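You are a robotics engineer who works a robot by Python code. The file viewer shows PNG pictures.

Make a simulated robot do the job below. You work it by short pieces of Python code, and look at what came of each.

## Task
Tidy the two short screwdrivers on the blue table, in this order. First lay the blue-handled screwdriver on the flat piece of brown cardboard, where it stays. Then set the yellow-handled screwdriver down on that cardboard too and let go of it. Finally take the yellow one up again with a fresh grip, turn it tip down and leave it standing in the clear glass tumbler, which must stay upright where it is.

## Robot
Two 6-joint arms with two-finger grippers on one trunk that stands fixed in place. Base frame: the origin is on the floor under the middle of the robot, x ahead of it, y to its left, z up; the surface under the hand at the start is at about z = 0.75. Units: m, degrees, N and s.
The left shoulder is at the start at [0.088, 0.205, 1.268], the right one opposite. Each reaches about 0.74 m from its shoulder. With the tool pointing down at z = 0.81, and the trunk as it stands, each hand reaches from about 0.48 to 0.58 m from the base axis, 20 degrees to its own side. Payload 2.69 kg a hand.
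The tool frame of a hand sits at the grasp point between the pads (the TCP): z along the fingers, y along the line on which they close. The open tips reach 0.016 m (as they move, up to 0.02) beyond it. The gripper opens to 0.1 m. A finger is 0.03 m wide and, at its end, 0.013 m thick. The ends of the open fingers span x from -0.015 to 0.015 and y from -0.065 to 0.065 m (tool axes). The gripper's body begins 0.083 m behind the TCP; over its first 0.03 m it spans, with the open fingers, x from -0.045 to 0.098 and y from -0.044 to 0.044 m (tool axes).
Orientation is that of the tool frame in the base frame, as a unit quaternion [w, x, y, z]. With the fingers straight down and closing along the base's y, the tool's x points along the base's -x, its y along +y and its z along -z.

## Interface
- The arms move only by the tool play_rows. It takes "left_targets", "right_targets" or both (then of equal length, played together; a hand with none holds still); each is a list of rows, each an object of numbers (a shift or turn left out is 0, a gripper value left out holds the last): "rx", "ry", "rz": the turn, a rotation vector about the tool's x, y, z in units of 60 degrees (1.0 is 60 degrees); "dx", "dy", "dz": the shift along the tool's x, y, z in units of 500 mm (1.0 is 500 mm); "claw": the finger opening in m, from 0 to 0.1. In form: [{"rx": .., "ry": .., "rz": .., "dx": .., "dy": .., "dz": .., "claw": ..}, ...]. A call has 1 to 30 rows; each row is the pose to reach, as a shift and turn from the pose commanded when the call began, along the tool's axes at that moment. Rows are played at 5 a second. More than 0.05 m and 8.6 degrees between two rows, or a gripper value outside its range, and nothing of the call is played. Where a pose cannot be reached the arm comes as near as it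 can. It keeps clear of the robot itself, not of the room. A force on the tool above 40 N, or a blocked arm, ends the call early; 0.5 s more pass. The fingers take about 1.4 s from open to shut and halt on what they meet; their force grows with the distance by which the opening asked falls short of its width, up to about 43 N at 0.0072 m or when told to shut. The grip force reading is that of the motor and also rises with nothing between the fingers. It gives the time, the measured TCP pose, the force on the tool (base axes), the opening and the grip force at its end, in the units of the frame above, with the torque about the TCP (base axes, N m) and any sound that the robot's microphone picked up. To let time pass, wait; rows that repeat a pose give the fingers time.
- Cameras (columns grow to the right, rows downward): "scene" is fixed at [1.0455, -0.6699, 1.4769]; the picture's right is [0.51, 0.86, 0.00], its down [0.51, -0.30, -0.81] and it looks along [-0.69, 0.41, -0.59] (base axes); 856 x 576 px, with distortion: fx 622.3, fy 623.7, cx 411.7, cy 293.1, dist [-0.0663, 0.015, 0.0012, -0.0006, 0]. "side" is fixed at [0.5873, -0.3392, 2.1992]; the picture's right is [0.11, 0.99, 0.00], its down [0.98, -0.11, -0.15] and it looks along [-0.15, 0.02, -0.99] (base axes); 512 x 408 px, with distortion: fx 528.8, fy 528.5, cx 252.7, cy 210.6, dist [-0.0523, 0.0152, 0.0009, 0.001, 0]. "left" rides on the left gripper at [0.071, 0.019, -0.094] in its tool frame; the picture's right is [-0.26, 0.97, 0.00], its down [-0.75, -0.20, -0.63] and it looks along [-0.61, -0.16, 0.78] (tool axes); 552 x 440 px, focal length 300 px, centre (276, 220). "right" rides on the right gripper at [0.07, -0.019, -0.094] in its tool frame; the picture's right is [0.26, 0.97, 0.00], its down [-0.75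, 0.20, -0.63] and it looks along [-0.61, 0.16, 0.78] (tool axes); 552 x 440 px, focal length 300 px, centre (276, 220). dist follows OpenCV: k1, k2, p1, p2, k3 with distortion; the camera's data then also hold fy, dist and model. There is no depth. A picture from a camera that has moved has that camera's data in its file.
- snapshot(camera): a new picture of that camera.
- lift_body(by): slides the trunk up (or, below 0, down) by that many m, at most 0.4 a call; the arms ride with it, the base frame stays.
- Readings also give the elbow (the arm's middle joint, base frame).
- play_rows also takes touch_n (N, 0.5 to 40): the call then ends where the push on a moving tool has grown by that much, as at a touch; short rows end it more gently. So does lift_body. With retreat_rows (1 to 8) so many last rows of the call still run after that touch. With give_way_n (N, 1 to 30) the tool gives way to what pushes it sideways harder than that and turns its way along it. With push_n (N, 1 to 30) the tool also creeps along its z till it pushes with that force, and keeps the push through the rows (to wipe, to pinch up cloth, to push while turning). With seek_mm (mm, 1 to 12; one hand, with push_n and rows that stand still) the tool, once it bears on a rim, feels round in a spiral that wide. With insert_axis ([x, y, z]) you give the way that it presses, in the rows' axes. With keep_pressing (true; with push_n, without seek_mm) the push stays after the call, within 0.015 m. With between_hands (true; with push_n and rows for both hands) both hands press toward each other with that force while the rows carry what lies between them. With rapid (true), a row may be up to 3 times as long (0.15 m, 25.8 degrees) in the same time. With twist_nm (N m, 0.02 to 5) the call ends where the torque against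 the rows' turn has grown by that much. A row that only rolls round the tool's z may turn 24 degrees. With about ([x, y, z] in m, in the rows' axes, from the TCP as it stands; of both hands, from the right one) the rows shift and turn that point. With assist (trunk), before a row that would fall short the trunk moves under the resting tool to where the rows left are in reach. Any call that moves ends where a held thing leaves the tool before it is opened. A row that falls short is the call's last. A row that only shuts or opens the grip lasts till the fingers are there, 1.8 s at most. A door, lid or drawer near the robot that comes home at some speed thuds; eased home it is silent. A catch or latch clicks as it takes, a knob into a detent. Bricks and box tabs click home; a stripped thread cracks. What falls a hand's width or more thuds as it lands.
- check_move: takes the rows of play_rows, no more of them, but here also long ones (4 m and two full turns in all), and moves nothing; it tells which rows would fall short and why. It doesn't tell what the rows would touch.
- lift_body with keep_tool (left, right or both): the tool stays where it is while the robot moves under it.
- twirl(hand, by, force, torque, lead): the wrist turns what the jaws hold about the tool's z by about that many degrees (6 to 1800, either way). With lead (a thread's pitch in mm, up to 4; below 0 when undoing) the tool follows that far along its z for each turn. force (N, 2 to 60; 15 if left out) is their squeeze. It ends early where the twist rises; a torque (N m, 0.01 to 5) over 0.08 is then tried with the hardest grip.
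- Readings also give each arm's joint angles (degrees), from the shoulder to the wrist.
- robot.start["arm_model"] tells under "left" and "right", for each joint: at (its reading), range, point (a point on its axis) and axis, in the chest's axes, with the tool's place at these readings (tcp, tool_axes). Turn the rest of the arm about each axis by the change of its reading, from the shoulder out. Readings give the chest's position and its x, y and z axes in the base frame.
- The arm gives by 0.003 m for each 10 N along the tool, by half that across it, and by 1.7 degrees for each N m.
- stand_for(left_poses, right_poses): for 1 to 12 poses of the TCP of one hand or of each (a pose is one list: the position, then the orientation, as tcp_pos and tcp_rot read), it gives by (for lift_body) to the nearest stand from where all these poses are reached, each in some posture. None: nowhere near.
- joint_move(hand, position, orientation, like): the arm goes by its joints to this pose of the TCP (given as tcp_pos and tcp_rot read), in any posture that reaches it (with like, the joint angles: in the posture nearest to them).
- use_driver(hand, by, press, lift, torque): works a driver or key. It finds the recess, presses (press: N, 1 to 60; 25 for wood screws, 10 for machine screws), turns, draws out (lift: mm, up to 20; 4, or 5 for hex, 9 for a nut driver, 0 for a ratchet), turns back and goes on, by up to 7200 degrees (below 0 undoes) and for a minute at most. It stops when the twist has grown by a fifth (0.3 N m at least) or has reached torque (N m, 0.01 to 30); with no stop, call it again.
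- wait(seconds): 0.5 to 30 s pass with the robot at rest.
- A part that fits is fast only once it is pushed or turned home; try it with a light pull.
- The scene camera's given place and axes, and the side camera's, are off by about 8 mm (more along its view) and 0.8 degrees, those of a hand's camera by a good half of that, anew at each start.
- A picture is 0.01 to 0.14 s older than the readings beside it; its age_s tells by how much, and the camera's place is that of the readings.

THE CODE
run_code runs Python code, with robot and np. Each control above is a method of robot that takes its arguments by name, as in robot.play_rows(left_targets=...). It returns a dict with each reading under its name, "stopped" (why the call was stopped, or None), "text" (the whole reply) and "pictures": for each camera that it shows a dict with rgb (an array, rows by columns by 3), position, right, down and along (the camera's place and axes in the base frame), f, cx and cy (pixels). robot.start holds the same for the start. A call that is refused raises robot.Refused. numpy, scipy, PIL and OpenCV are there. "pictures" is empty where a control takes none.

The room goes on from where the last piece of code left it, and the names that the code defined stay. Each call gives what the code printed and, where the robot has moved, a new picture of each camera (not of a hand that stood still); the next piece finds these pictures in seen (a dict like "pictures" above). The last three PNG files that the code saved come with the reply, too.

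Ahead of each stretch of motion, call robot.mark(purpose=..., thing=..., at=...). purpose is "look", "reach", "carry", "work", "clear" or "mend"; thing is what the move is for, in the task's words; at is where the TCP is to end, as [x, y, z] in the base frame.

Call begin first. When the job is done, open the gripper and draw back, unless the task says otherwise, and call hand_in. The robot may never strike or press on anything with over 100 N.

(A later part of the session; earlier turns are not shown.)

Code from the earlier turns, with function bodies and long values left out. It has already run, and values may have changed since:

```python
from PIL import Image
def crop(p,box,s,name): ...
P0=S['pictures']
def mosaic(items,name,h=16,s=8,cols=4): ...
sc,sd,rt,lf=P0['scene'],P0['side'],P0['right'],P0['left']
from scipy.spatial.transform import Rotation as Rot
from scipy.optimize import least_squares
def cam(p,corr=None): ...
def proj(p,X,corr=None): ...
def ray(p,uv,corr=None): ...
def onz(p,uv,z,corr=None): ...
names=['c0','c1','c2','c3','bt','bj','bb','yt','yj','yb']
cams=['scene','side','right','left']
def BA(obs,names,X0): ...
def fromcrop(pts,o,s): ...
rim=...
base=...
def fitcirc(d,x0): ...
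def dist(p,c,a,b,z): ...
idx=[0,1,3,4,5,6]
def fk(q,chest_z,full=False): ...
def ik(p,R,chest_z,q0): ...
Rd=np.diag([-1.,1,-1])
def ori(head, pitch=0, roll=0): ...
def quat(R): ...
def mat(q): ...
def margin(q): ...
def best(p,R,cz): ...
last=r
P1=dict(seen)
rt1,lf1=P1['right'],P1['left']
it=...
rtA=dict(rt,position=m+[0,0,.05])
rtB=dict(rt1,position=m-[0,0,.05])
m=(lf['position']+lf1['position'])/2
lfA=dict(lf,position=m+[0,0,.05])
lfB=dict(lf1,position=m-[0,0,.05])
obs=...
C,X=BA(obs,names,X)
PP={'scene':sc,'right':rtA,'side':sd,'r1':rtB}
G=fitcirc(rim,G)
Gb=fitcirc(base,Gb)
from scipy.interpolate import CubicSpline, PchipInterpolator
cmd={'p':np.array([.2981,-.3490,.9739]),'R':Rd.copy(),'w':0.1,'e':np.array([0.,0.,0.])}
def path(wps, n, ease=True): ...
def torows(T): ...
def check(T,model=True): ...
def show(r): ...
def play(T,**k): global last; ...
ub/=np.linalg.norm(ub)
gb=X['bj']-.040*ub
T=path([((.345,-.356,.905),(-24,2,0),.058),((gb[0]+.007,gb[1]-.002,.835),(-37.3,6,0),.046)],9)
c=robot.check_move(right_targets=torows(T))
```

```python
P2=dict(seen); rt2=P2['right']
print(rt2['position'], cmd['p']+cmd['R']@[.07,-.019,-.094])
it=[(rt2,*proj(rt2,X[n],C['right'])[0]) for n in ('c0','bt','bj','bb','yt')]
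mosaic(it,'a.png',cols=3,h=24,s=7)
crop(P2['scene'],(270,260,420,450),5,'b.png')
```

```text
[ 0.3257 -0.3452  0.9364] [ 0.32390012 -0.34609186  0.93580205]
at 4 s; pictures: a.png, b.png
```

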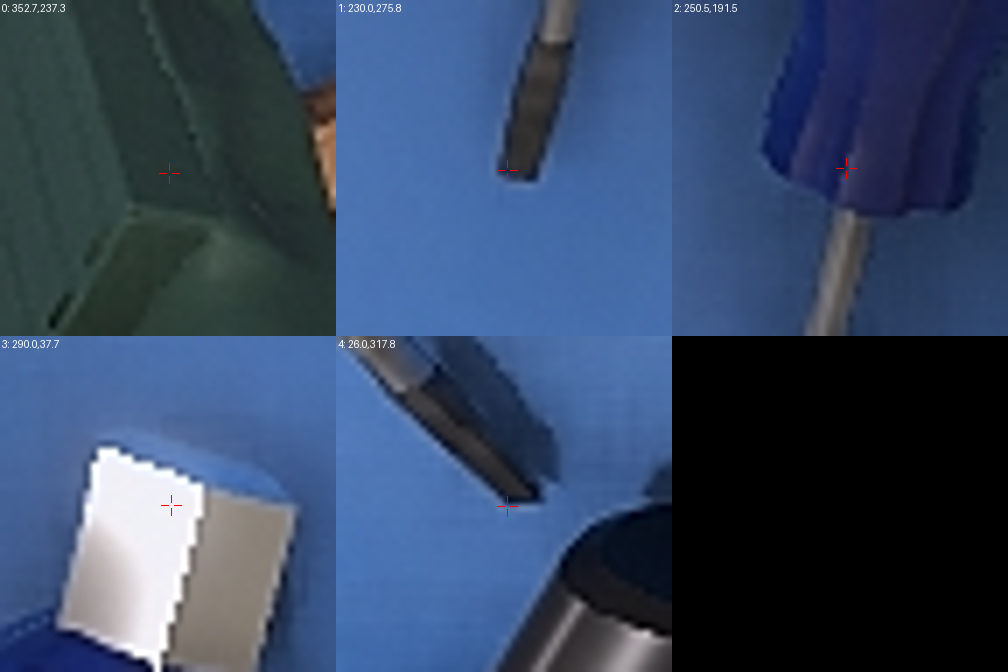

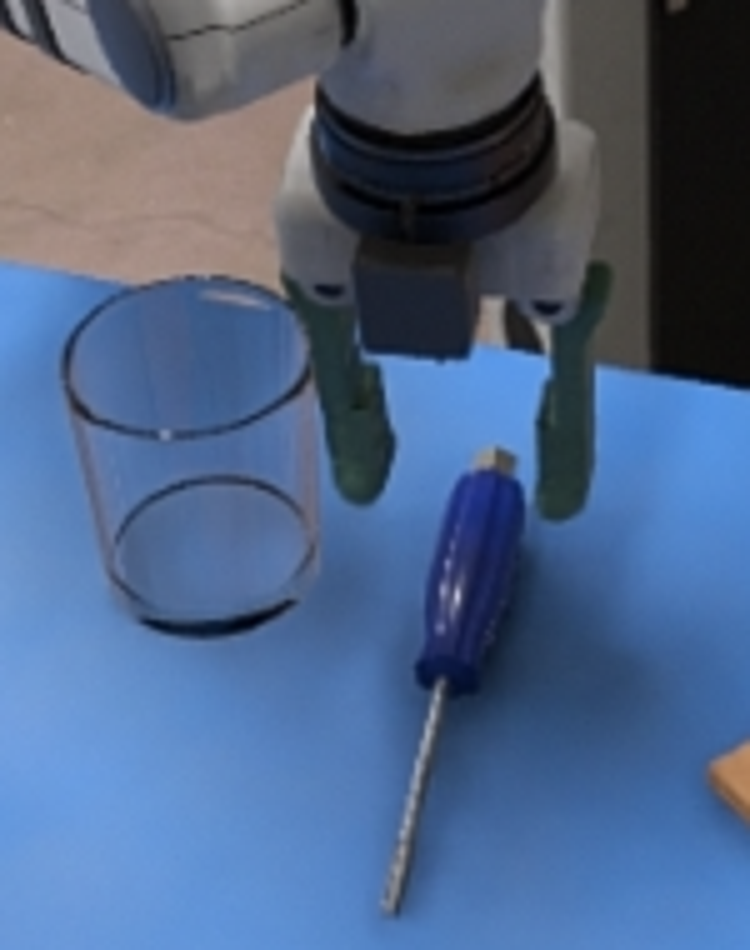

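```python
rtC=dict(rt2,position=(rt2['position']+cmd['p']+[.0005,.001,0]+cmd['R']@[.07,-.019,-.094])/2)
obs.append(('right',rtC,{'bt':(231.6,277.2),'bj':(252.8,192.3),'bb':(293.3,35.7),'yt':(28.6,317)}))
C,X=BA(obs,names,X); C['r1']=C['r2']=C['right']; PP['r2']=rtC
rim['r2']=[(47,2),(80,33),(112,76),(132,118),(135,160),(119,197),(85,217),(45,222),(5,215)]
base['r2']=[(46,40),(47,70),(62,102),(90,127),(120,139)]
G=fitcirc(rim,G); Gb=fitcirc(base,Gb)
Rt=mat(last['right_tcp_rot']); Rt=cmd['R']
def toolray(uv):
    t,v=ray(rtC,uv,C['right']); return Rt.T@(t-cmd['p']-[.0005,.001,0]),Rt.T@v
for uv in [(38,373),(45,355),(75,325),(110,297),(140,245),(168,190),(185,157),(201,149),(222,165),(465,415),(455,385),(420,340),(385,265),(355,192),(338,181),(315,215),(118,386),(422,411)]:
    t,v=toolray(uv); print(uv,[(t+v*(x-t[0])/v[0]).round(4) for x in (0,.008,.014)])
print(proj(sc,[cmd['p']+Rt@[0,y,.018] for y in (-.03,.03)],C['scene']), fromcrop([(360,497),(562,512)],(270,260),5))
ub=(X['bt']-X['bb']); ub/=np.linalg.norm(ub); gb=X['bj']-.038*ub; print(gb,ub,np.degrees(np.arctan2(ub[1],ub[0])))
a=np.linspace(0,2*np.pi,200); rimP=np.c_[G[0]+.0405*np.cos(a),G[1]+.0405*np.sin(a),np.full(200,G[2]+.001)]
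for roll in (0,8,-8):
    Q=(rimP-[gb[0],gb[1],.769])@ori(-37.3,6,roll); print(roll,Q[np.argmax(Q[:,1])].round(4))
```

```text
c0 [ 0.4803 -0.3331  0.7522] [0.0015 0.0014 0.0034]
c1 [ 0.4462 -0.0752  0.7521] [0.0018 0.002  0.0034]
c2 [ 0.6162 -0.0527  0.7521] [0.0021 0.0021 0.0034]
c3 [ 0.649  -0.3116  0.7523] [0.0019 0.0016 0.0034]
bt [ 0.48   -0.4414  0.7492] [0.0016 0.0015 0.0034]
bj [ 0.4094 -0.3882  0.757 ] [0.0015 0.0014 0.0035]
bb [ 0.3344 -0.3307  0.7668] [0.0014 0.0013 0.0038]
yt [ 0.4457 -0.6292  0.7521] [0.0017 0.0025 0.0035]
yj [ 0.3685 -0.6007  0.7608] [0.0017 0.0019 0.0039]
yb [ 0.2773 -0.5674  0.7662] [0.004  0.0022 0.0058]
scene [0.0014 0.0043 0.0032] [-0.25 -0.05 -0.43]
side [-0.0008 -0.0012 -0.0009] [ 0.26 -0.17 -0.07]
right [ 0.0025  0.0004 -0.004 ] [-0.04  0.24  0.22]
left [0.     0.0028 0.0048] [-0.56  0.4   0.17]
cost 13.432915290258508 117 1.8805720763581744
[ 0.316  -0.4274  0.8388  0.039 ] 0.00078
[ 0.3157 -0.4283  0.7556  0.0337] 0.00064
(38, 373) [array([ 0.    , -0.0472, -0.0696]), array([ 0.008 , -0.0438, -0.0727]), array([ 0.014 , -0.0413, -0.0751])]
(45, 355) [array([ 0.    , -0.0479, -0.066 ]), array([ 0.008 , -0.0444, -0.0695]), array([ 0.014 , -0.0419, -0.0721])]
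(75, 325) [array([ 0.    , -0.0455, -0.0586]), array([ 0.008 , -0.0423, -0.0629]), array([ 0.014 , -0.04  , -0.0662])]
(110, 297) [array([ 0.    , -0.0413, -0.05  ]), array([ 0.008 , -0.0386, -0.0553]), array([ 0.014 , -0.0366, -0.0593])]
(140, 245) [array([ 0.    , -0.0404, -0.0306]), array([ 0.008 , -0.0377, -0.038 ]), array([ 0.014 , -0.0358, -0.0436])]
(168, 190) [array([ 0.    , -0.0401,  0.0001]), array([ 0.008 , -0.0375, -0.0107]), array([ 0.014 , -0.0356, -0.0188])]
(185, 157) [array([ 0.    , -0.0398,  0.0277]), array([ 0.008 , -0.0373,  0.0138]), array([ 0.014 , -0.0354,  0.0034])]
(201, 149) [array([ 0.    , -0.0346,  0.0387]), array([ 0.008 , -0.0326,  0.0236]), array([ 0.014 , -0.0311,  0.0122])]
(222, 165) [array([ 0.    , -0.0229,  0.028 ]), array([ 0.008 , -0.0222,  0.014 ]), array([ 0.014 , -0.0217,  0.0036])]
(465, 415) [array([ 0.    ,  0.0527, -0.0696]), array([ 0.008 ,  0.045 , -0.0727]), array([ 0.014 ,  0.0392, -0.075 ])]
(455, 385) [array([ 0.    ,  0.0538, -0.0622]), array([ 0.008 ,  0.0459, -0.0661]), array([ 0.014 ,  0.0401, -0.0691])]
(420, 340) [array([ 0.    ,  0.0482, -0.0497]), array([ 0.008,  0.041, -0.055]), array([ 0.014 ,  0.0356, -0.059 ])]
(385, 265) [array([ 0.    ,  0.0461, -0.0193]), array([ 0.008 ,  0.0392, -0.028 ]), array([ 0.014 ,  0.0339, -0.0345])]
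(355, 192) [array([0.    , 0.0452, 0.0308]), array([0.008 , 0.0384, 0.0165]), array([0.014 , 0.0332, 0.0059])]
(338, 181) [array([0.    , 0.0372, 0.0382]), array([0.008 , 0.0312, 0.0232]), array([0.014 , 0.0267, 0.0119])]
(315, 215) [array([0.    , 0.0204, 0.0037]), array([ 0.008 ,  0.0163, -0.0075]), array([ 0.014 ,  0.0132, -0.016 ])]
(118, 386) [array([ 0.    , -0.0315, -0.0706]), array([ 0.008 , -0.0299, -0.0736]), array([ 0.014 , -0.0287, -0.0758])]
(422, 411) [array([ 0.    ,  0.0402, -0.0696]), array([ 0.008 ,  0.0339, -0.0727]), array([ 0.014 ,  0.0291, -0.0751])]
[[342.67059586 350.02701669]
 [380.41611664 353.32374076]] [[341.5 358.9]
 [381.9 361.9]]
[ 0.37926487 -0.3652553   0.76064329] [ 0.79225924 -0.60253693 -0.0963044 ] -37.25407823335898
0 [ 0.0198 -0.0473 -0.0691]
8 [ 0.0198 -0.0372 -0.075 ]
-8 [ 0.0211 -0.0564 -0.0617]
at 4 s; pictures: none, as the robot has not moved
```

```python
poses=[(P0['scene'],np.array([.2982,-.3488,1.0738]),Rd),(P1['scene'],np.array([.2982,-.3488,.9738]),Rd),(P2['scene'],cmd['p']+[.0005,.001,0],cmd['R'].copy()),(P1['scene'],np.array([.5268,-.0226,1.1435]),Rd)]
it=[]
for p,t,R in poses:
    for y in (-.03,.03): it.append((p,*proj(p,t+R@[-.013,y,-.075],C['scene'])[0]))
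for p,t,R in [(rtB,poses[1][1],Rd),(lfB,poses[3][1],Rd)]:
    print(proj(p,[t+R@[.013,y,-.075] for y in (-.03,.03)],C['right' if p is rtB else 'left']))
mosaic(it,'a.png',cols=4,h=16,s=8)
for p in (rtB,lfB):
    g=p['rgb'].astype(float).mean(2)
    for uv in ([(118,386),(422,411)] if p is rtB else [(464,396)]):
        from scipy import ndimage as ndi
        lab,_=ndi.label(ndi.binary_opening(ndi.gaussian_filter(g,1)<g[uv[1]-3:uv[1]+3,uv[0]-3:uv[0]+3].mean()+18,iterations=3)); m=lab==lab[uv[1],uv[0]]; print(m.sum(),ndi.center_of_mass(m)[::-1])
```

```text
[[119.7310045  379.67566807]
 [424.4297297  411.23361251]]
[[ 91.72213025 430.30840038]
 [452.28345398 391.83156785]]
2175 (np.float64(118.27908045977011), np.float64(384.9719540229885))
1239 (np.float64(421.8748991121872), np.float64(412.28248587570624))
3782 (np.float64(464.4865150713908), np.float64(396.1401374933897))
at 4 s; pictures: a.png
```

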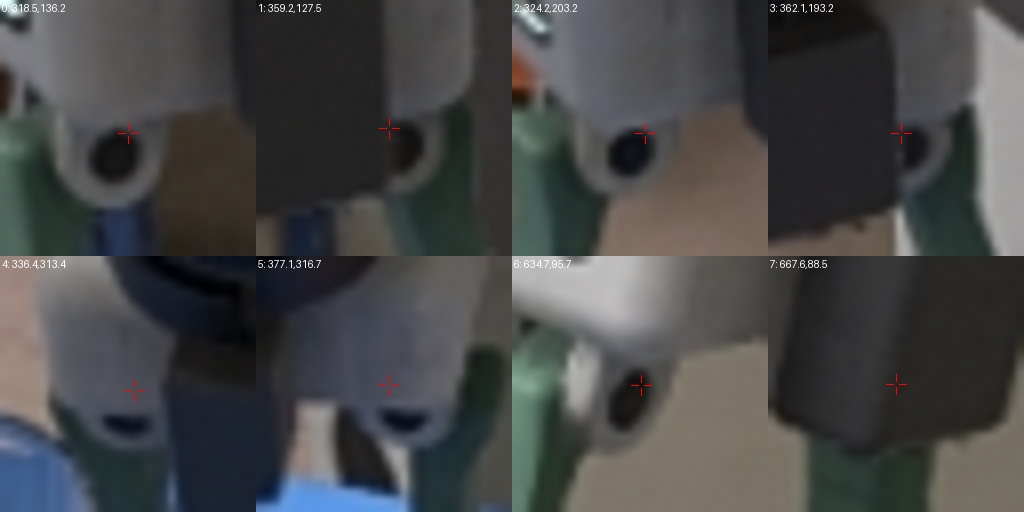

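```python
piv=[('scene',poses[0],-1,-1,(316.9,139.0)),('scene',poses[0],-1,1,(360.4,129.8)),('scene',poses[1],-1,-1,(322.4,205.7)),('scene',poses[1],-1,1,(362.6,195.2)),('scene',poses[2],-1,-1,(335.6,316.6)),('scene',poses[2],-1,1,(378.7,319.8)),('scene',poses[3],-1,-1,(633.3,97.4))]
def handcam(p,t,R,side=-1): return dict(p,position=t+R@[.0703,side*.019,-.0945])
piv+=[('right',(handcam(rtB,poses[1][1],Rd),poses[1][1],Rd),1,s,uv) for s,uv in((-1,(118.3,385)),(1,(421.9,412.3)))]+[('left',(handcam(lfB,poses[3][1],Rd,1),poses[3][1],Rd),1,1,(464.5,396.1))]
def BA2(obs,names,X0,extra=None):
    def res(x):
        C={c:x[6*i:6*i+6] for i,c in enumerate(cams)}
        X={n:x[24+3*i:27+3*i] for i,n in enumerate(names)}; a=x[-3:]
        r=[]
        for c,p,o in obs:
            for n,uv in o.items():
                if n in X: r+=list((proj(p,X[n],C[c])[0]-uv)/((0.6 if n[0]=='c' else 1.0)*(1.3 if c in('right','left') else 1)))
        for c,(p,t,R),sx,sy,uv in piv: r+=list((proj(p,t+R@(a*[sx,sy,1]),C[c])[0]-uv)/(.8 if c=='scene' else 2))
        for c in cams:
            s=1 if c in('scene','side') else .6
            r+=list(C[c][:3]/(np.array([.005,.005,.008])*s))+list(C[c][3:]/np.radians(.5*s))
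        for n in ['c1','c2','c3']: r.append((X[n][2]-X['c0'][2])/0.0005)
        if extra: r+=extra(X)
        return np.array(r)
    x0=np.concatenate([np.zeros(24)]+[X0[n] for n in names]+[[.013,.03,-.075]])
    s=least_squares(res,x0,x_scale=0.01)
    C={c:s.x[6*i:6*i+6] for i,c in enumerate(cams)}
    X={n:s.x[24+3*i:27+3*i] for i,n in enumerate(names)}
    sdv=np.sqrt(np.diag(np.linalg.inv(s.jac.T@s.jac)))
    for i,n in enumerate(names): print(n,X[n].round(4),sdv[24+3*i:27+3*i].round(4))
    for c in cams: print(c,C[c][:3].round(4),np.degrees(C[c][3:]).round(2))
    print('pivot',s.x[-3:],'cost',s.cost,len(s.fun),np.abs(s.fun).max())
    for k in ('r1','r2','r3','r4'): C[k]=C['right']
    return C,X
C,X=BA2(obs,names,X)
G=fitcirc(rim,G); Gb=fitcirc(base,Gb)
ub=(X['bt']-X['bb']); ub/=np.linalg.norm(ub); gb=X['bj']-.038*ub; print(gb,ub,np.degrees(np.arctan2(ub[1],ub[0])))
```

```text
c0 [ 0.4773 -0.3327  0.7564] [0.001  0.0009 0.0029]
c1 [ 0.4435 -0.0754  0.7564] [0.0013 0.0015 0.0029]
c2 [ 0.613  -0.0538  0.7564] [0.0014 0.0013 0.0029]
c3 [ 0.6454 -0.3113  0.7565] [0.0011 0.0011 0.0029]
bt [ 0.4767 -0.4404  0.7533] [0.0011 0.001  0.003 ]
bj [ 0.4064 -0.3874  0.7613] [0.001  0.0008 0.0031]
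bb [ 0.332  -0.3305  0.7714] [0.0009 0.0009 0.0034]
yt [ 0.4431 -0.6274  0.7549] [0.0016 0.0024 0.0034]
yj [ 0.3656 -0.5988  0.7657] [0.0016 0.0013 0.0033]
yb [ 0.2751 -0.5659  0.7721] [0.0039 0.0017 0.0051]
scene [0.0016 0.0022 0.0054] [-0.08 -0.1  -0.28]
side [-0.0009 -0.0015  0.0005] [ 0.37 -0.16 -0.03]
right [ 0.0014 -0.0007 -0.0074] [-0.22  0.48  0.3 ]
left [-0.0009  0.0028  0.0037] [-0.45  0.25  0.18]
pivot [ 0.01195714  0.03168837 -0.07577131] cost 15.332621779014989 137 1.5856266723306383
[ 0.3131 -0.4265  0.8432  0.0388] 0.00068
[ 0.313  -0.4271  0.7603  0.0335] 0.00035
[ 0.37624254 -0.36453628  0.76508991] [ 0.79247937 -0.60183166 -0.09886913] -37.21408334921355
at 4 s; pictures: none, as the robot has not moved
```

```python
gp=np.array([.3775,-.3640,.7730])
robot.mark(purpose="reach",thing="blue-handled screwdriver",at=gp.tolist())
T=path([((.380,-.365,.80),(-37.3,6,-4),.046),(gp,(-37.3,6,-4),.046)],8,ease=False)
r=play(T,touch_n=4)
if r['stopped'] is None:
    r=play(path([(cmd['p'],cmd['e'],0.0)],1))
```

```text
stopped: None
t: 7.0
right_tcp_pos: [0.377, -0.3635, 0.7742]
right_tcp_rot: [-0.059, 0.319, 0.946, -0.014]
right_wrist_force: [0.2, 0.3, 0.0]
right_ft_torque: [0.01, 0.01, -0.03]
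right_gripper_width: 0.046
right_grip_force: 0.1
right_joint angles: [14.9, 44.0, 0.0, 84.8, -135.5, 107.4, -141.8]
right_elbow: [0.1686, -0.4096, 0.954]
right joints allow a turn about the tool's z of: [310.0, -30.0]
trunk travel left (down, up): [-0.702, 0.238]
chest position: [-0.0007, 0.0004, 1.1453]
cmd [ 0.3775 -0.364   0.773 ] fk [ 0.377  -0.3638  0.7747] rot err [ 0.18 -0.27 -0.19]
stopped: None
t: 8.1
right_tcp_pos: [0.3774, -0.3634, 0.7744]
right_tcp_rot: [-0.059, 0.319, 0.946, -0.017]
right_wrist_force: [0.5, 0.0, 2.9]
right_mean force: [-0.05, -0.05, 0.74]
right_ft_torque: [0.01, 0.0, 0.0]
right_gripper_width: 0.0272
right_grip_force: 37.1
right_joint angles: [15.2, 43.8, 0.0, 84.6, -135.9, 107.6, -141.9]
right_elbow: [0.1672, -0.4057, 0.9512]
right joints allow a turn about the tool's z of: [310.0, -30.0]
trunk travel left (down, up): [-0.702, 0.238]
chest position: [-0.0009, 0.0007, 1.1454]
cmd [ 0.3775 -0.364   0.773 ] fk [ 0.3783 -0.3636  0.7749] rot err [-0.15 -0.16 -0.17]
at 8 s; pictures: scene, right, side
```

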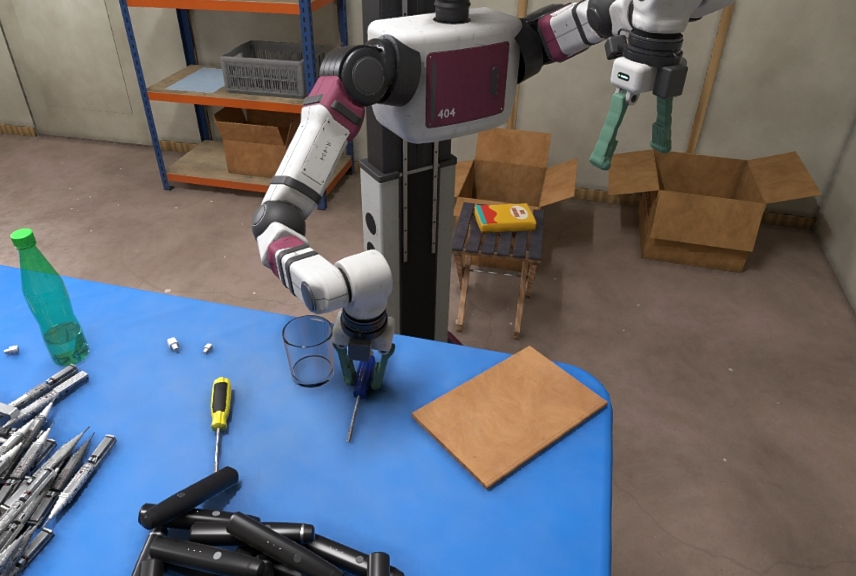

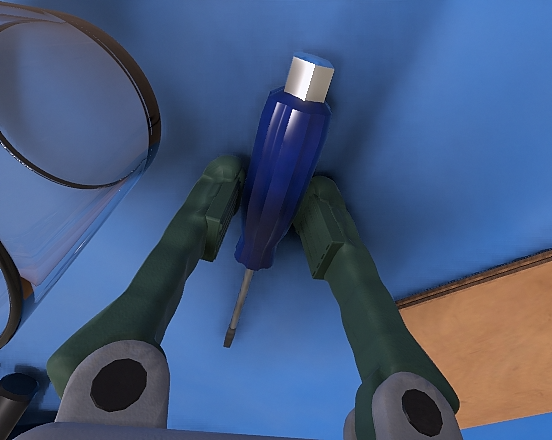

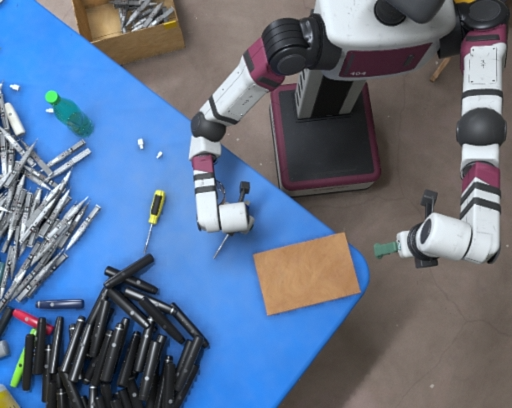

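```python
P3=dict(seen)
bp=np.array([.574,-.168,.779])
robot.mark(purpose="carry",thing="blue-handled screwdriver",at=bp.tolist())
T=path([((.386,-.360,.812),(-38,6,-4),0),((.48,-.275,.826),(-60,6,-1),0),((.568,-.176,.812),(-81,6,0),0),((bp[0],bp[1],.790),(-82.7,6,0),0)],15)
c=robot.check_move(right_targets=torows(T)); print(c['text'])
if 'short' not in c['text']:
    r=play(T)
```

```text
every row is in reach
stopped: stopped in row 4 (right hand): the held thing left the tool; the commanded pose is now the measured one
t: 9.2
right_tcp_pos: [0.4022, -0.3479, 0.8184]
right_tcp_rot: [-0.061, 0.348, 0.935, -0.008]
right_wrist_force: [0.5, 0.0, -0.1]
right_ft_torque: [-0.01, 0.01, -0.02]
right_gripper_width: 0.0
right_grip_force: 38.4
right_joint angles: [22.1, 44.3, 0.0, 85.2, -133.6, 114.5, -135.3]
right_elbow: [0.1988, -0.4029, 0.9684]
right joints allow a turn about the tool's z of: [300.0, -30.0]
trunk travel left (down, up): [-0.702, 0.238]
chest position: [0.0008, 0.0007, 1.1434]
stopped in row 4 (right hand): the held thing left the tool; the commanded pose is now the measured one
cmd [ 0.3775 -0.364   0.773 ] fk [ 0.4012 -0.3482  0.8181] rot err [ 0.68 -0.25 -3.78]
at 9 s; pictures: scene, right, side
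```

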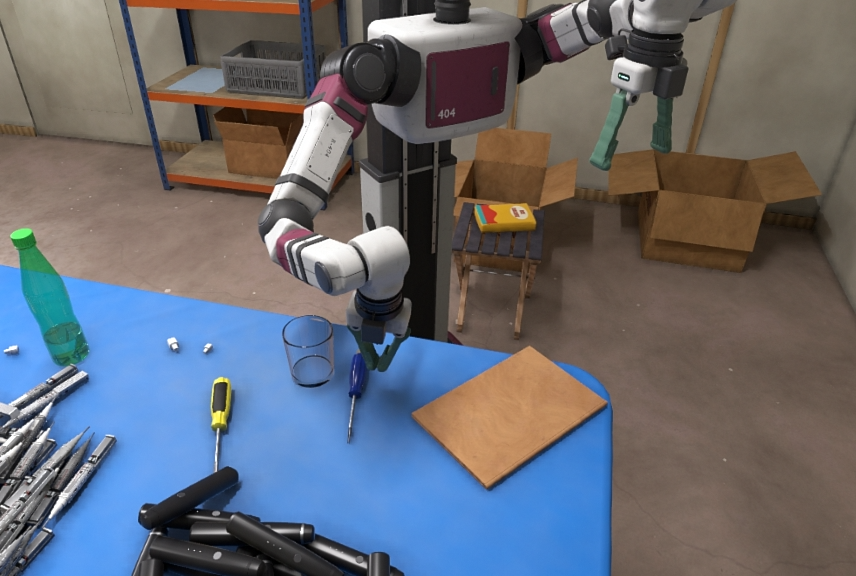

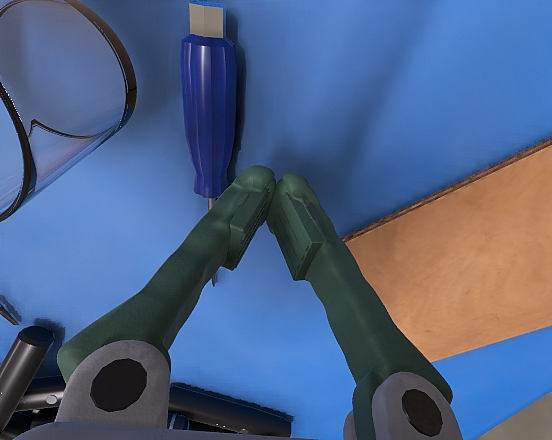

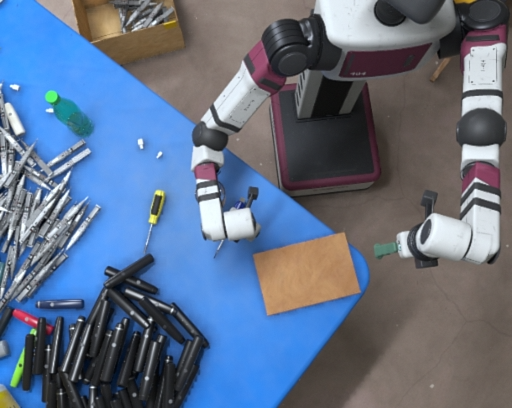

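```python
P4=dict(seen)
crop(P3['right'],(170,30,380,300),4,'a.png'); crop(P4['right'],(160,130,360,300),5,'b.png')
a=Image.fromarray(P3['scene']['rgb']).crop((320,330,410,420)).resize((630,630),Image.BICUBIC); b=Image.fromarray(P4['scene']['rgb']).crop((335,315,425,405)).resize((630,630),Image.BICUBIC)
o=Image.new('RGB',(1260,630)); o.paste(a,(0,0)); o.paste(b,(630,0)); o.save('c.png')
def tri(L):
    A=np.zeros((3,3));b=np.zeros(3)
    for c,p,uv in L:
        t,v=ray(p,uv,C[c]); w=(p['f']/np.linalg.norm(t-[.4,-.35,.76]))**2
        M=(np.eye(3)-np.outer(v,v))*w; A+=M;b+=M@t
    return np.linalg.solve(A,b)
print(proj(P3['right'],[X['bt'],X['bj'],X['bb']],C['right']))
```

```text
[[225.81073333 343.62879638]
 [251.71389982 256.44947621]
 [312.04955367  61.94588061]]
at 9 s; pictures: a.png, b.png, c.png
```

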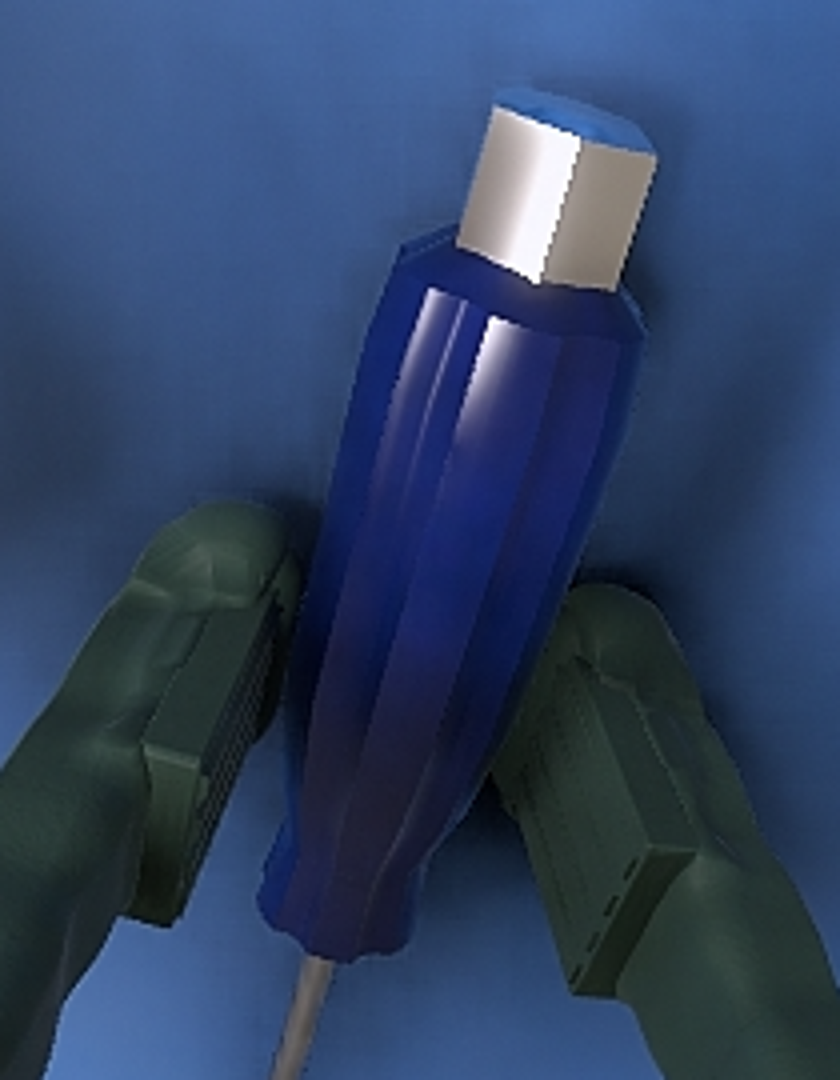

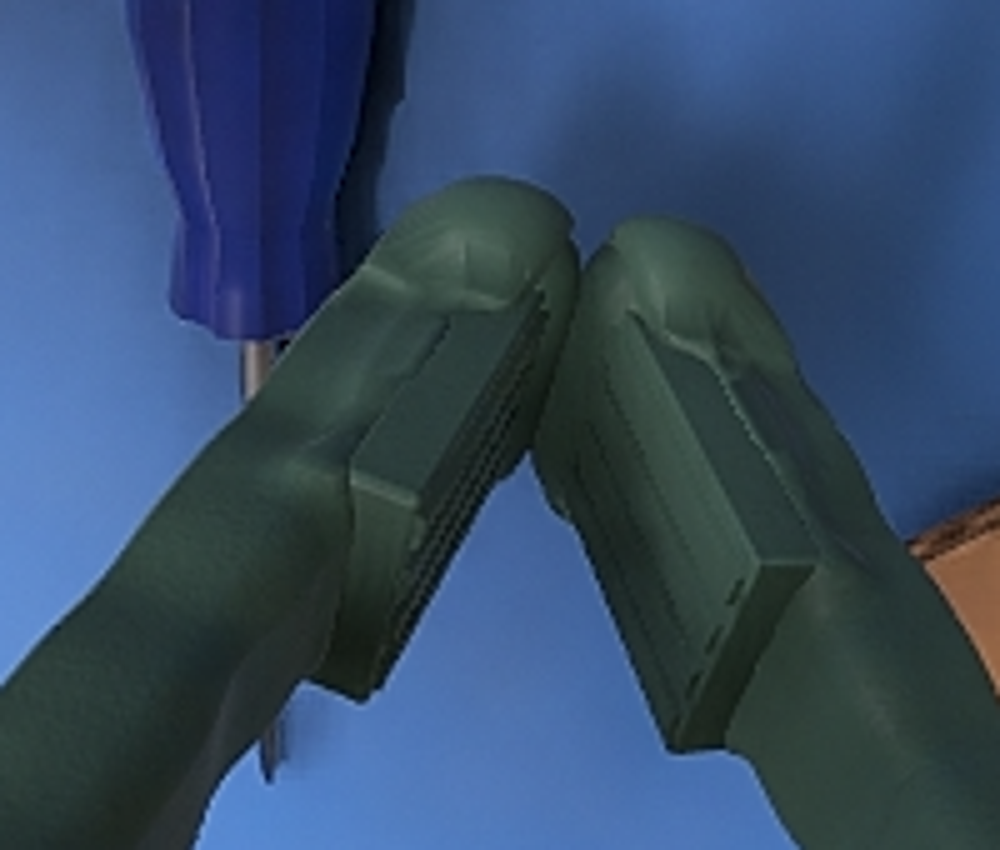

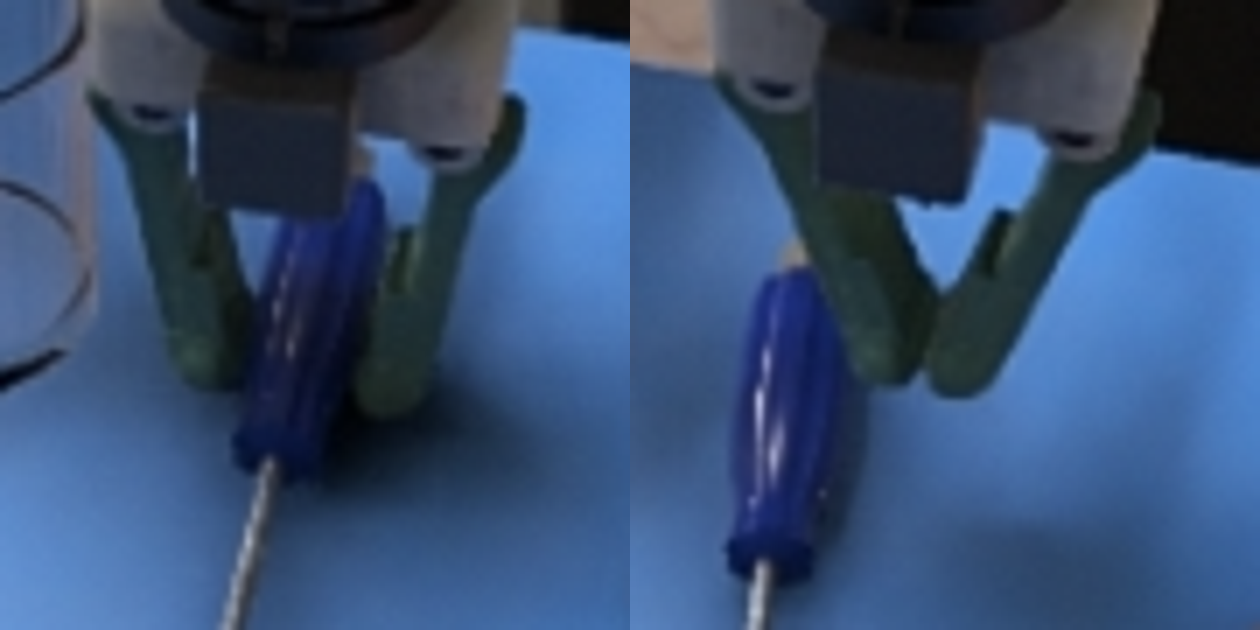

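```python
def eul(R):
    e=Rot.from_matrix(R@Rd.T).as_euler('ZYX',degrees=True)
    e[0]+=360*np.round((cmd['e'][0]-e[0])/360); return e
def resync(r,w=None):
    p,R=fk(np.array(r['right_joint angles']),r['chest position'][2])
    Rm=Rot.from_matrix([R,mat(r['right_tcp_rot'])]).mean().as_matrix()
    e=eul(Rm); cmd.update(p=(p+np.array(r['right_tcp_pos']))/2,R=Rm,e=e)
    if w is not None: cmd['w']=w
    print('resync',cmd['p'].round(4),cmd['e'].round(2))
Rg=ori(-37.3,6,-4); tg=np.array([.3775,-.3636,.774])
for n,L in dict(bt=[('right',P3['right'],(226.5,347)),('scene',P3['scene'],(347.5,442)),('side',P3['side'],(213.8,258))],bj=[('right',P3['right'],(253.5,259)),('scene',P3['scene'],fromcrop([(272,458)],(320,330),7)[0])]).items():
    x=tri(L); print(n,x.round(4),(Rg.T@(x-tg)).round(4))
resync(last,0)
t,v=ray(P4['right'],(271.5,202),C['right']); t=cmd['R'].T@(t-cmd['p']); v=cmd['R'].T@v; print('tip contact',(t-v*t[0]/v[0]).round(4))
mosaic([(P4['right'],213.5,286),(P4['right'],210,190),(P4['right'],206,5),(P4['scene'],348,443),(P4['scene'],353.7,394.5),(P4['side'],214,258),(P4['right'],21,321),(P4['right'],345,241)],'a.png')
b_t=tri([('right',P4['right'],(213.5,286)),('scene',P4['scene'],(348,443)),('side',P4['side'],(214,258))]); b_j=tri([('right',P4['right'],(210,190)),('scene',P4['scene'],(353.7,394.5))])
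b_b=onz(P4['right'],(206,5),b_j[2]+.009,C['right'])
print(b_t,b_j,b_b); u=(b_t-b_b)/np.linalg.norm(b_t-b_b); print(np.degrees(np.arctan2(u[1],u[0])), b_j-.04*u)
```

```text
bt [ 0.4777 -0.4401  0.7553] [-0.1274  0.0002  0.0054]
bj [ 0.4072 -0.3868  0.7627] [-0.0387  0.0001  0.0073]
resync [ 0.4017 -0.3481  0.8182] [-40.97   6.21  -3.38]
tip contact [0.     0.0001 0.0089]
[ 0.47746256 -0.43998288  0.75265179] [ 0.40036853 -0.3923566   0.76029092] [ 0.32114641 -0.34158218  0.76929092]
-32.19033197332696 [ 0.36665373 -0.3711332   0.7638797 ]
at 9 s; pictures: a.png
```

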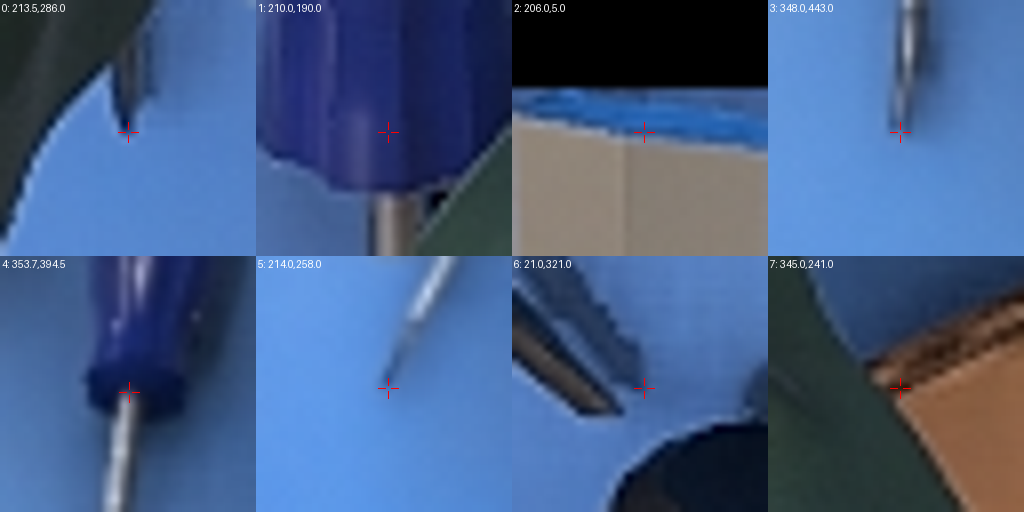

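```python
prof=np.array([(.045,-.075,.009),(.045,-.067,.009),(.040,-.055,.009),(.0385,-.033,.010),(.038,-.01,.011),(.038,.012,.014),(.031,.0195,.011),(.023,.011,.013),(.023,-.02,.012)])
def fingerpts(w):
    pr=np.vstack([np.linspace(a,b,6) for a,b in zip(prof,prof[1:])]); d=(w-.046)/2/.087
    y=pr[:,0]-.0317; z=pr[:,1]+.0758
    Y=.0317+y*np.cos(d)+z*np.sin(d); Z=-.0758-y*np.sin(d)+z*np.cos(d)
    return np.vstack([np.c_[k*pr[:,2],s*Y,Z] for s in(-1,1) for k in(-1,0,1)])
def clear_glass(Q):
    rr=np.linalg.norm(Q[:,:2]-G[:2],axis=1); zc=np.clip(Q[:,2],.75,.844)
    return np.hypot(rr-(.036+.0045*(zc-.75)/.094),Q[:,2]-zc).min()
def clear_handle(Q,j,u,rad,L=.09):
    s=np.clip((j-Q)@u,0,L); return (np.linalg.norm(Q-(j-np.outer(s,u)),axis=1)-rad).min()
gp=np.array([.3770,-.3590,.766])
T1=path([((.381,-.360,.803),(-39,6,0),.071)],6); T1[:,6]=[.02,.04,.06,.071,.071,.071]
T2=np.array([[gp[0]+.002*k,gp[1]-.0005*k,z,-39,6,0,.071] for k,z in ((1,.792),(.3,.782),(0,.777))])
for t in np.vstack([T1,T2,[[*gp[:2],.77,-39,6,0,.071]]]):
    Q=fingerpts(t[6])@ori(*t[3:6]).T+t[:3]; print(t.round(3),round(clear_glass(Q),4),round(clear_handle(Q,b_j,u,.014),4),Q[:,2].min().round(4))
TT=np.vstack([T1,T2])
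```

```text
[  0.4    -0.349   0.817 -40.805   6.192  -3.097   0.02 ] 0.0457 0.0265 0.7967
[  0.396  -0.351   0.814 -40.453   6.154  -2.494   0.04 ] 0.0357 0.0188 0.7926
[  0.391  -0.354   0.811 -39.984   6.105  -1.69    0.06 ] 0.022 0.0167 0.7892
[  0.386  -0.357   0.807 -39.516   6.055  -0.885   0.071] 0.0114 0.0186 0.7866
[  0.383  -0.359   0.804 -39.164   6.017  -0.282   0.071] 0.0077 0.0183 0.7844
[  0.381  -0.36    0.803 -39.      6.      0.      0.071] 0.006 0.0182 0.7833
[  0.379  -0.36    0.792 -39.      6.      0.      0.071] 0.0059 0.0101 0.7723
[  0.378  -0.359   0.782 -39.      6.      0.      0.071] 0.0059 0.0049 0.7623
[  0.377  -0.359   0.777 -39.      6.      0.      0.071] 0.0058 0.0039 0.7573
[  0.377  -0.359   0.77  -39.      6.      0.      0.071] 0.0061 0.0031 0.7503
at 9 s; pictures: none, as the robot has not moved
```

```python
robot.mark(purpose="mend",thing="blue-handled screwdriver",at=[.3775,-.359,.770])
T1=path([((.382,-.3595,.803),(-39,6,-.3),.073),((.379,-.3595,.786),(-39,6,0),.073)],8); T1[:,6]=[.025,.05,.073,.073,.073,.073,.073,.073]
r=play(T1)
T=np.array([[.3775,-.359,z,-39,6,0,.073] for z in [.781,.777,.7745,.773,.7715,.770,.7685,.767,.7655,.764,.7625]])
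r=play(T,touch_n=2)
if r['stopped']: resync(r)
```

```text
stopped: None
t: 11.0
right_tcp_pos: [0.3778, -0.3604, 0.7871]
right_tcp_rot: [-0.048, 0.334, 0.941, 0.018]
right_wrist_force: [-0.4, -1.5, 0.7]
right_ft_torque: [-0.01, 0.0, 0.04]
right_gripper_width: 0.0728
right_grip_force: 0.1
right_joint angles: [13.8, 46.7, 0.0, 86.6, -129.4, 105.3, -138.4]
right_elbow: [0.1591, -0.4183, 0.9613]
right joints allow a turn about the tool's z of: [310.0, -30.0]
trunk travel left (down, up): [-0.702, 0.238]
chest position: [-0.0008, 0.0001, 1.1445]
cmd [ 0.379  -0.3595  0.786 ] fk [ 0.3773 -0.3607  0.7868] rot err [ 0.   -0.16 -0.09]
stopped: stopped in row 8 (right hand): the force on the tool changed by as much as was asked; the commanded pose now lies on the row's line, as far along as the tool got
t: 13.1
right_tcp_pos: [0.3753, -0.3615, 0.7687]
right_tcp_rot: [-0.048, 0.334, 0.941, 0.017]
right_wrist_force: [0.3, 0.5, 0.7]
right_ft_torque: [-0.01, 0.01, -0.01]
right_gripper_width: 0.0728
right_grip_force: 0.0
right_joint angles: [12.9, 45.1, 0.0, 85.0, -131.3, 103.3, -140.0]
right_elbow: [0.1592, -0.4084, 0.9519]
right joints allow a turn about the tool's z of: [310.0, -30.0]
trunk travel left (down, up): [-0.702, 0.238]
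chest position: [-0.0008, 0.0003, 1.1445]
stopped in row 8 (right hand): the force on the tool changed by as much as was asked; the commanded pose now lies on the row's line, as far along as the tool got
cmd [ 0.379  -0.3595  0.786 ] fk [ 0.3762 -0.3603  0.7706] rot err [-0.1  -0.12 -0.08]
resync [ 0.3758 -0.3609  0.7697] [-39.05   5.85   0.01]
at 13 s; pictures: scene, right, side
```

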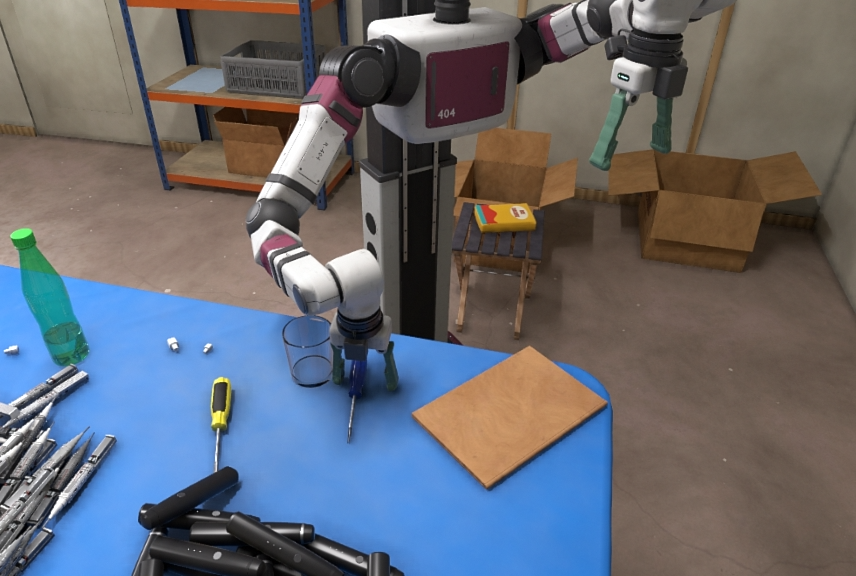

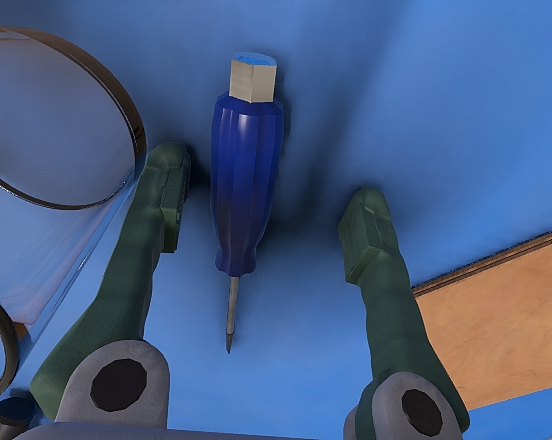

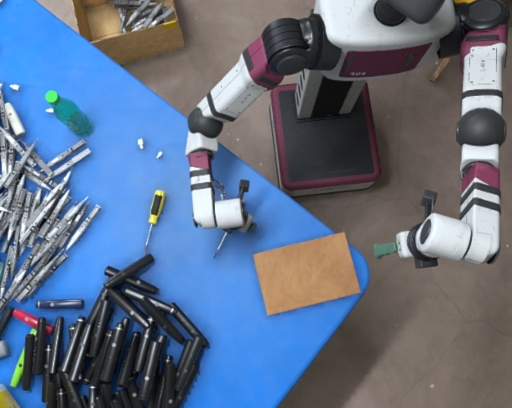

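```python
P5=dict(seen)
r=play(path([(cmd['p'],cmd['e'],0.0)],1))
```

```text
stopped: None
t: 14.7
right_tcp_pos: [0.3783, -0.3608, 0.7698]
right_tcp_rot: [-0.048, 0.334, 0.941, 0.017]
right_wrist_force: [0.4, -0.6, 0.1]
right_mean force: [-0.28, -0.12, 0.53]
right_ft_torque: [-0.03, 0.02, 0.01]
right_gripper_width: 0.0236
right_grip_force: 42.7
right_joint angles: [13.0, 45.0, 0.0, 84.9, -131.5, 103.3, -140.0]
right_elbow: [0.158, -0.4123, 0.9514]
right joints allow a turn about the tool's z of: [310.0, -30.0]
trunk travel left (down, up): [-0.702, 0.238]
chest position: [-0.0006, 0.0001, 1.1445]
cmd [ 0.3758 -0.3609  0.7697] fk [ 0.3769 -0.3603  0.7703] rot err [-0.02 -0.   -0.03]
at 15 s; pictures: scene, right, side
```

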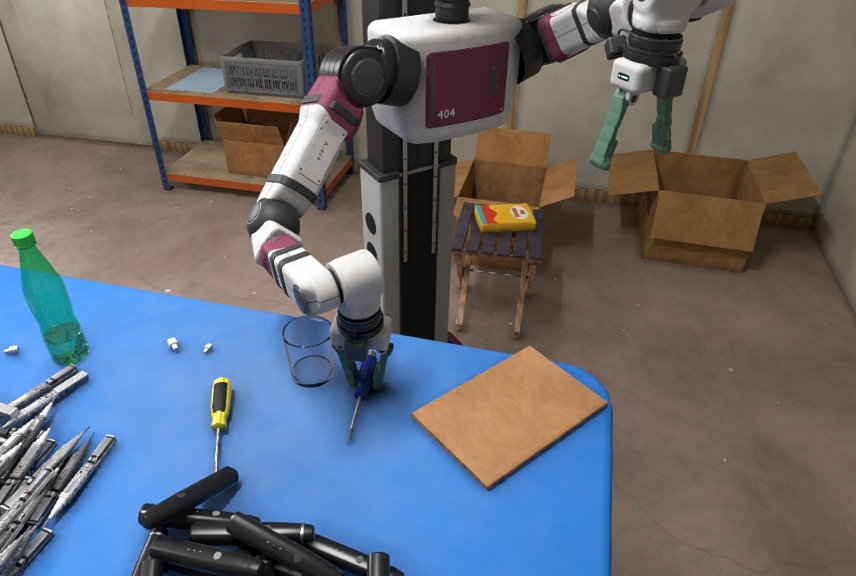

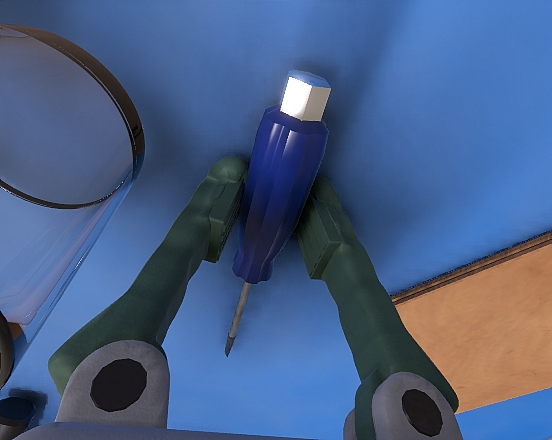

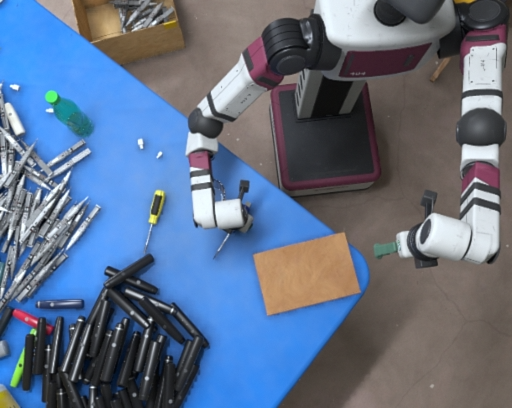

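```python
cmd['p']=np.array([.3765,-.3607,.7697])
bp=np.array([.574,-.168,.776])
robot.mark(purpose="carry",thing="blue-handled screwdriver",at=bp.tolist())
T=path([((.386,-.356,.806),(-39.5,6,0),0),((.48,-.275,.818),(-60,6,0),0),((.568,-.176,.806),(-81,6,0),0),((bp[0],bp[1],.787),(-82.7,6,0),0)],16)
c=robot.check_move(right_targets=torows(T)); print(c['text'])
if 'short' not in c['text']:
    r=play(T)
    if r['stopped']: resync(r)
```

```text
every row is in reach
stopped: None
t: 18.5
right_tcp_pos: [0.5744, -0.1669, 0.7863]
right_tcp_rot: [-0.038, 0.66, 0.75, 0.034]
right_wrist_force: [0.7, -0.9, -0.6]
right_ft_torque: [0.0, -0.02, -0.01]
right_gripper_width: 0.0236
right_grip_force: 42.9
right_joint angles: [57.8, 15.3, 0.0, 28.8, -158.0, 87.1, -97.1]
right_elbow: [0.3415, -0.2375, 1.0242]
right joints allow a turn about the tool's z of: [270.0, -70.0]
trunk travel left (down, up): [-0.702, 0.238]
chest position: [-0.0007, 0.0001, 1.1445]
cmd [ 0.574 -0.168  0.787] fk [ 0.5738 -0.1669  0.7864] rot err [-0.15 -0.07  0.  ]
at 18 s; pictures: scene, right, side
```

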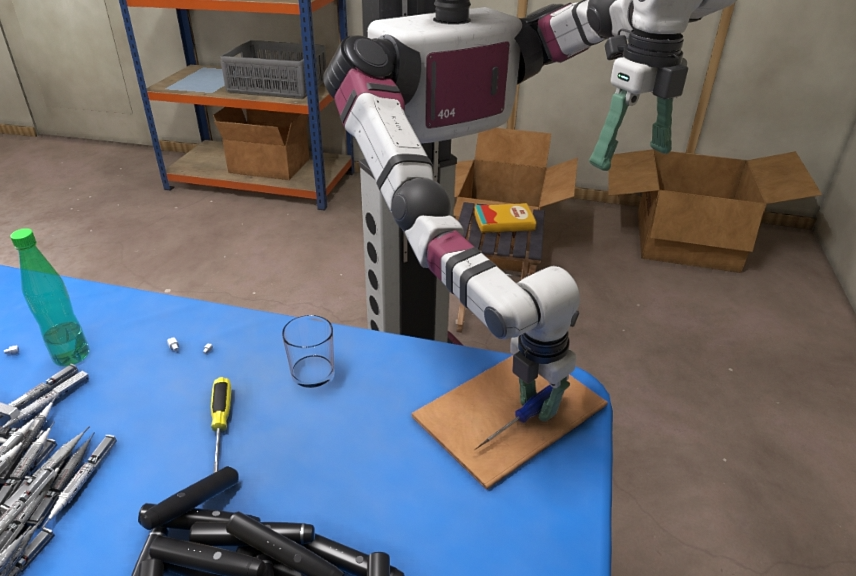

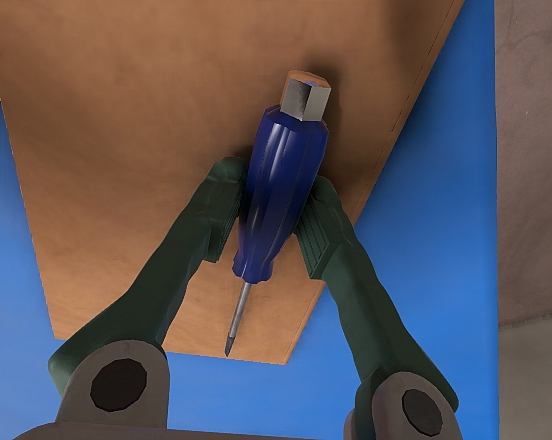

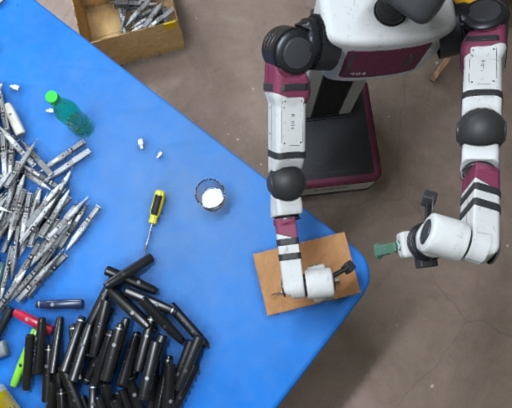

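```python
T=np.array([[.574,-.168,z,-82.7,6,0,0] for z in [.783,.780,.778,.7765,.775,.7735,.772,.7705]])
r=play(T,touch_n=1.5)
if r['stopped']: resync(r)
robot.mark(purpose="clear",thing="blue-handled screwdriver",at=[.574,-.172,.82])
T=np.array([[*(cmd['p']+[0,0,dz]),*cmd['e'],w] for dz,w in ((0,.020),(.0003,.024),(.0006,.028),(.001,.032),(.001,.036),(.0015,.042))])
r=play(T)
```

```text
stopped: stopped in row 4 (right hand): the force on the tool changed by as much as was asked; the commanded pose now lies on the row's line, as far along as the tool got
t: 19.8
right_tcp_pos: [0.5742, -0.1662, 0.7785]
right_tcp_rot: [-0.038, 0.659, 0.751, 0.034]
right_wrist_force: [0.2, -0.1, -0.1]
right_ft_torque: [0.0, 0.02, 0.0]
right_gripper_width: 0.0236
right_grip_force: 42.9
right_joint angles: [58.5, 15.0, 0.0, 25.5, -158.0, 84.5, -97.9]
right_elbow: [0.3453, -0.2358, 1.0294]
right joints allow a turn about the tool's z of: [270.0, -70.0]
trunk travel left (down, up): [-0.702, 0.238]
chest position: [-0.0008, 0.0003, 1.1445]
stopped in row 4 (right hand): the force on the tool changed by as much as was asked; the commanded pose now lies on the row's line, as far along as the tool got
cmd [ 0.574 -0.168  0.787] fk [ 0.5743 -0.1661  0.7788] rot err [-0.15 -0.08  0.16]
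resync [ 0.5742 -0.1661  0.7786] [-82.56   5.86   0.02]
stopped: None
t: 22.0
right_tcp_pos: [0.5745, -0.1683, 0.7805]
right_tcp_rot: [-0.04, 0.659, 0.75, 0.033]
right_wrist_force: [0.3, 0.0, 0.3]
right_ft_torque: [0.02, 0.0, 0.01]
right_gripper_width: 0.0418
right_grip_force: 0.0
right_joint angles: [58.5, 15.2, 0.0, 25.9, -157.9, 85.1, -97.9]
right_elbow: [0.3453, -0.2358, 1.0294]
right joints allow a turn about the tool's z of: [270.0, -70.0]
trunk travel left (down, up): [-0.702, 0.238]
chest position: [-0.0006, 0.0003, 1.1445]
cmd [ 0.5742 -0.1661  0.7801] fk [ 0.5741 -0.1673  0.7808] rot err [ 0.06  0.21 -0.03]
at 22 s; pictures: scene, right, side
```

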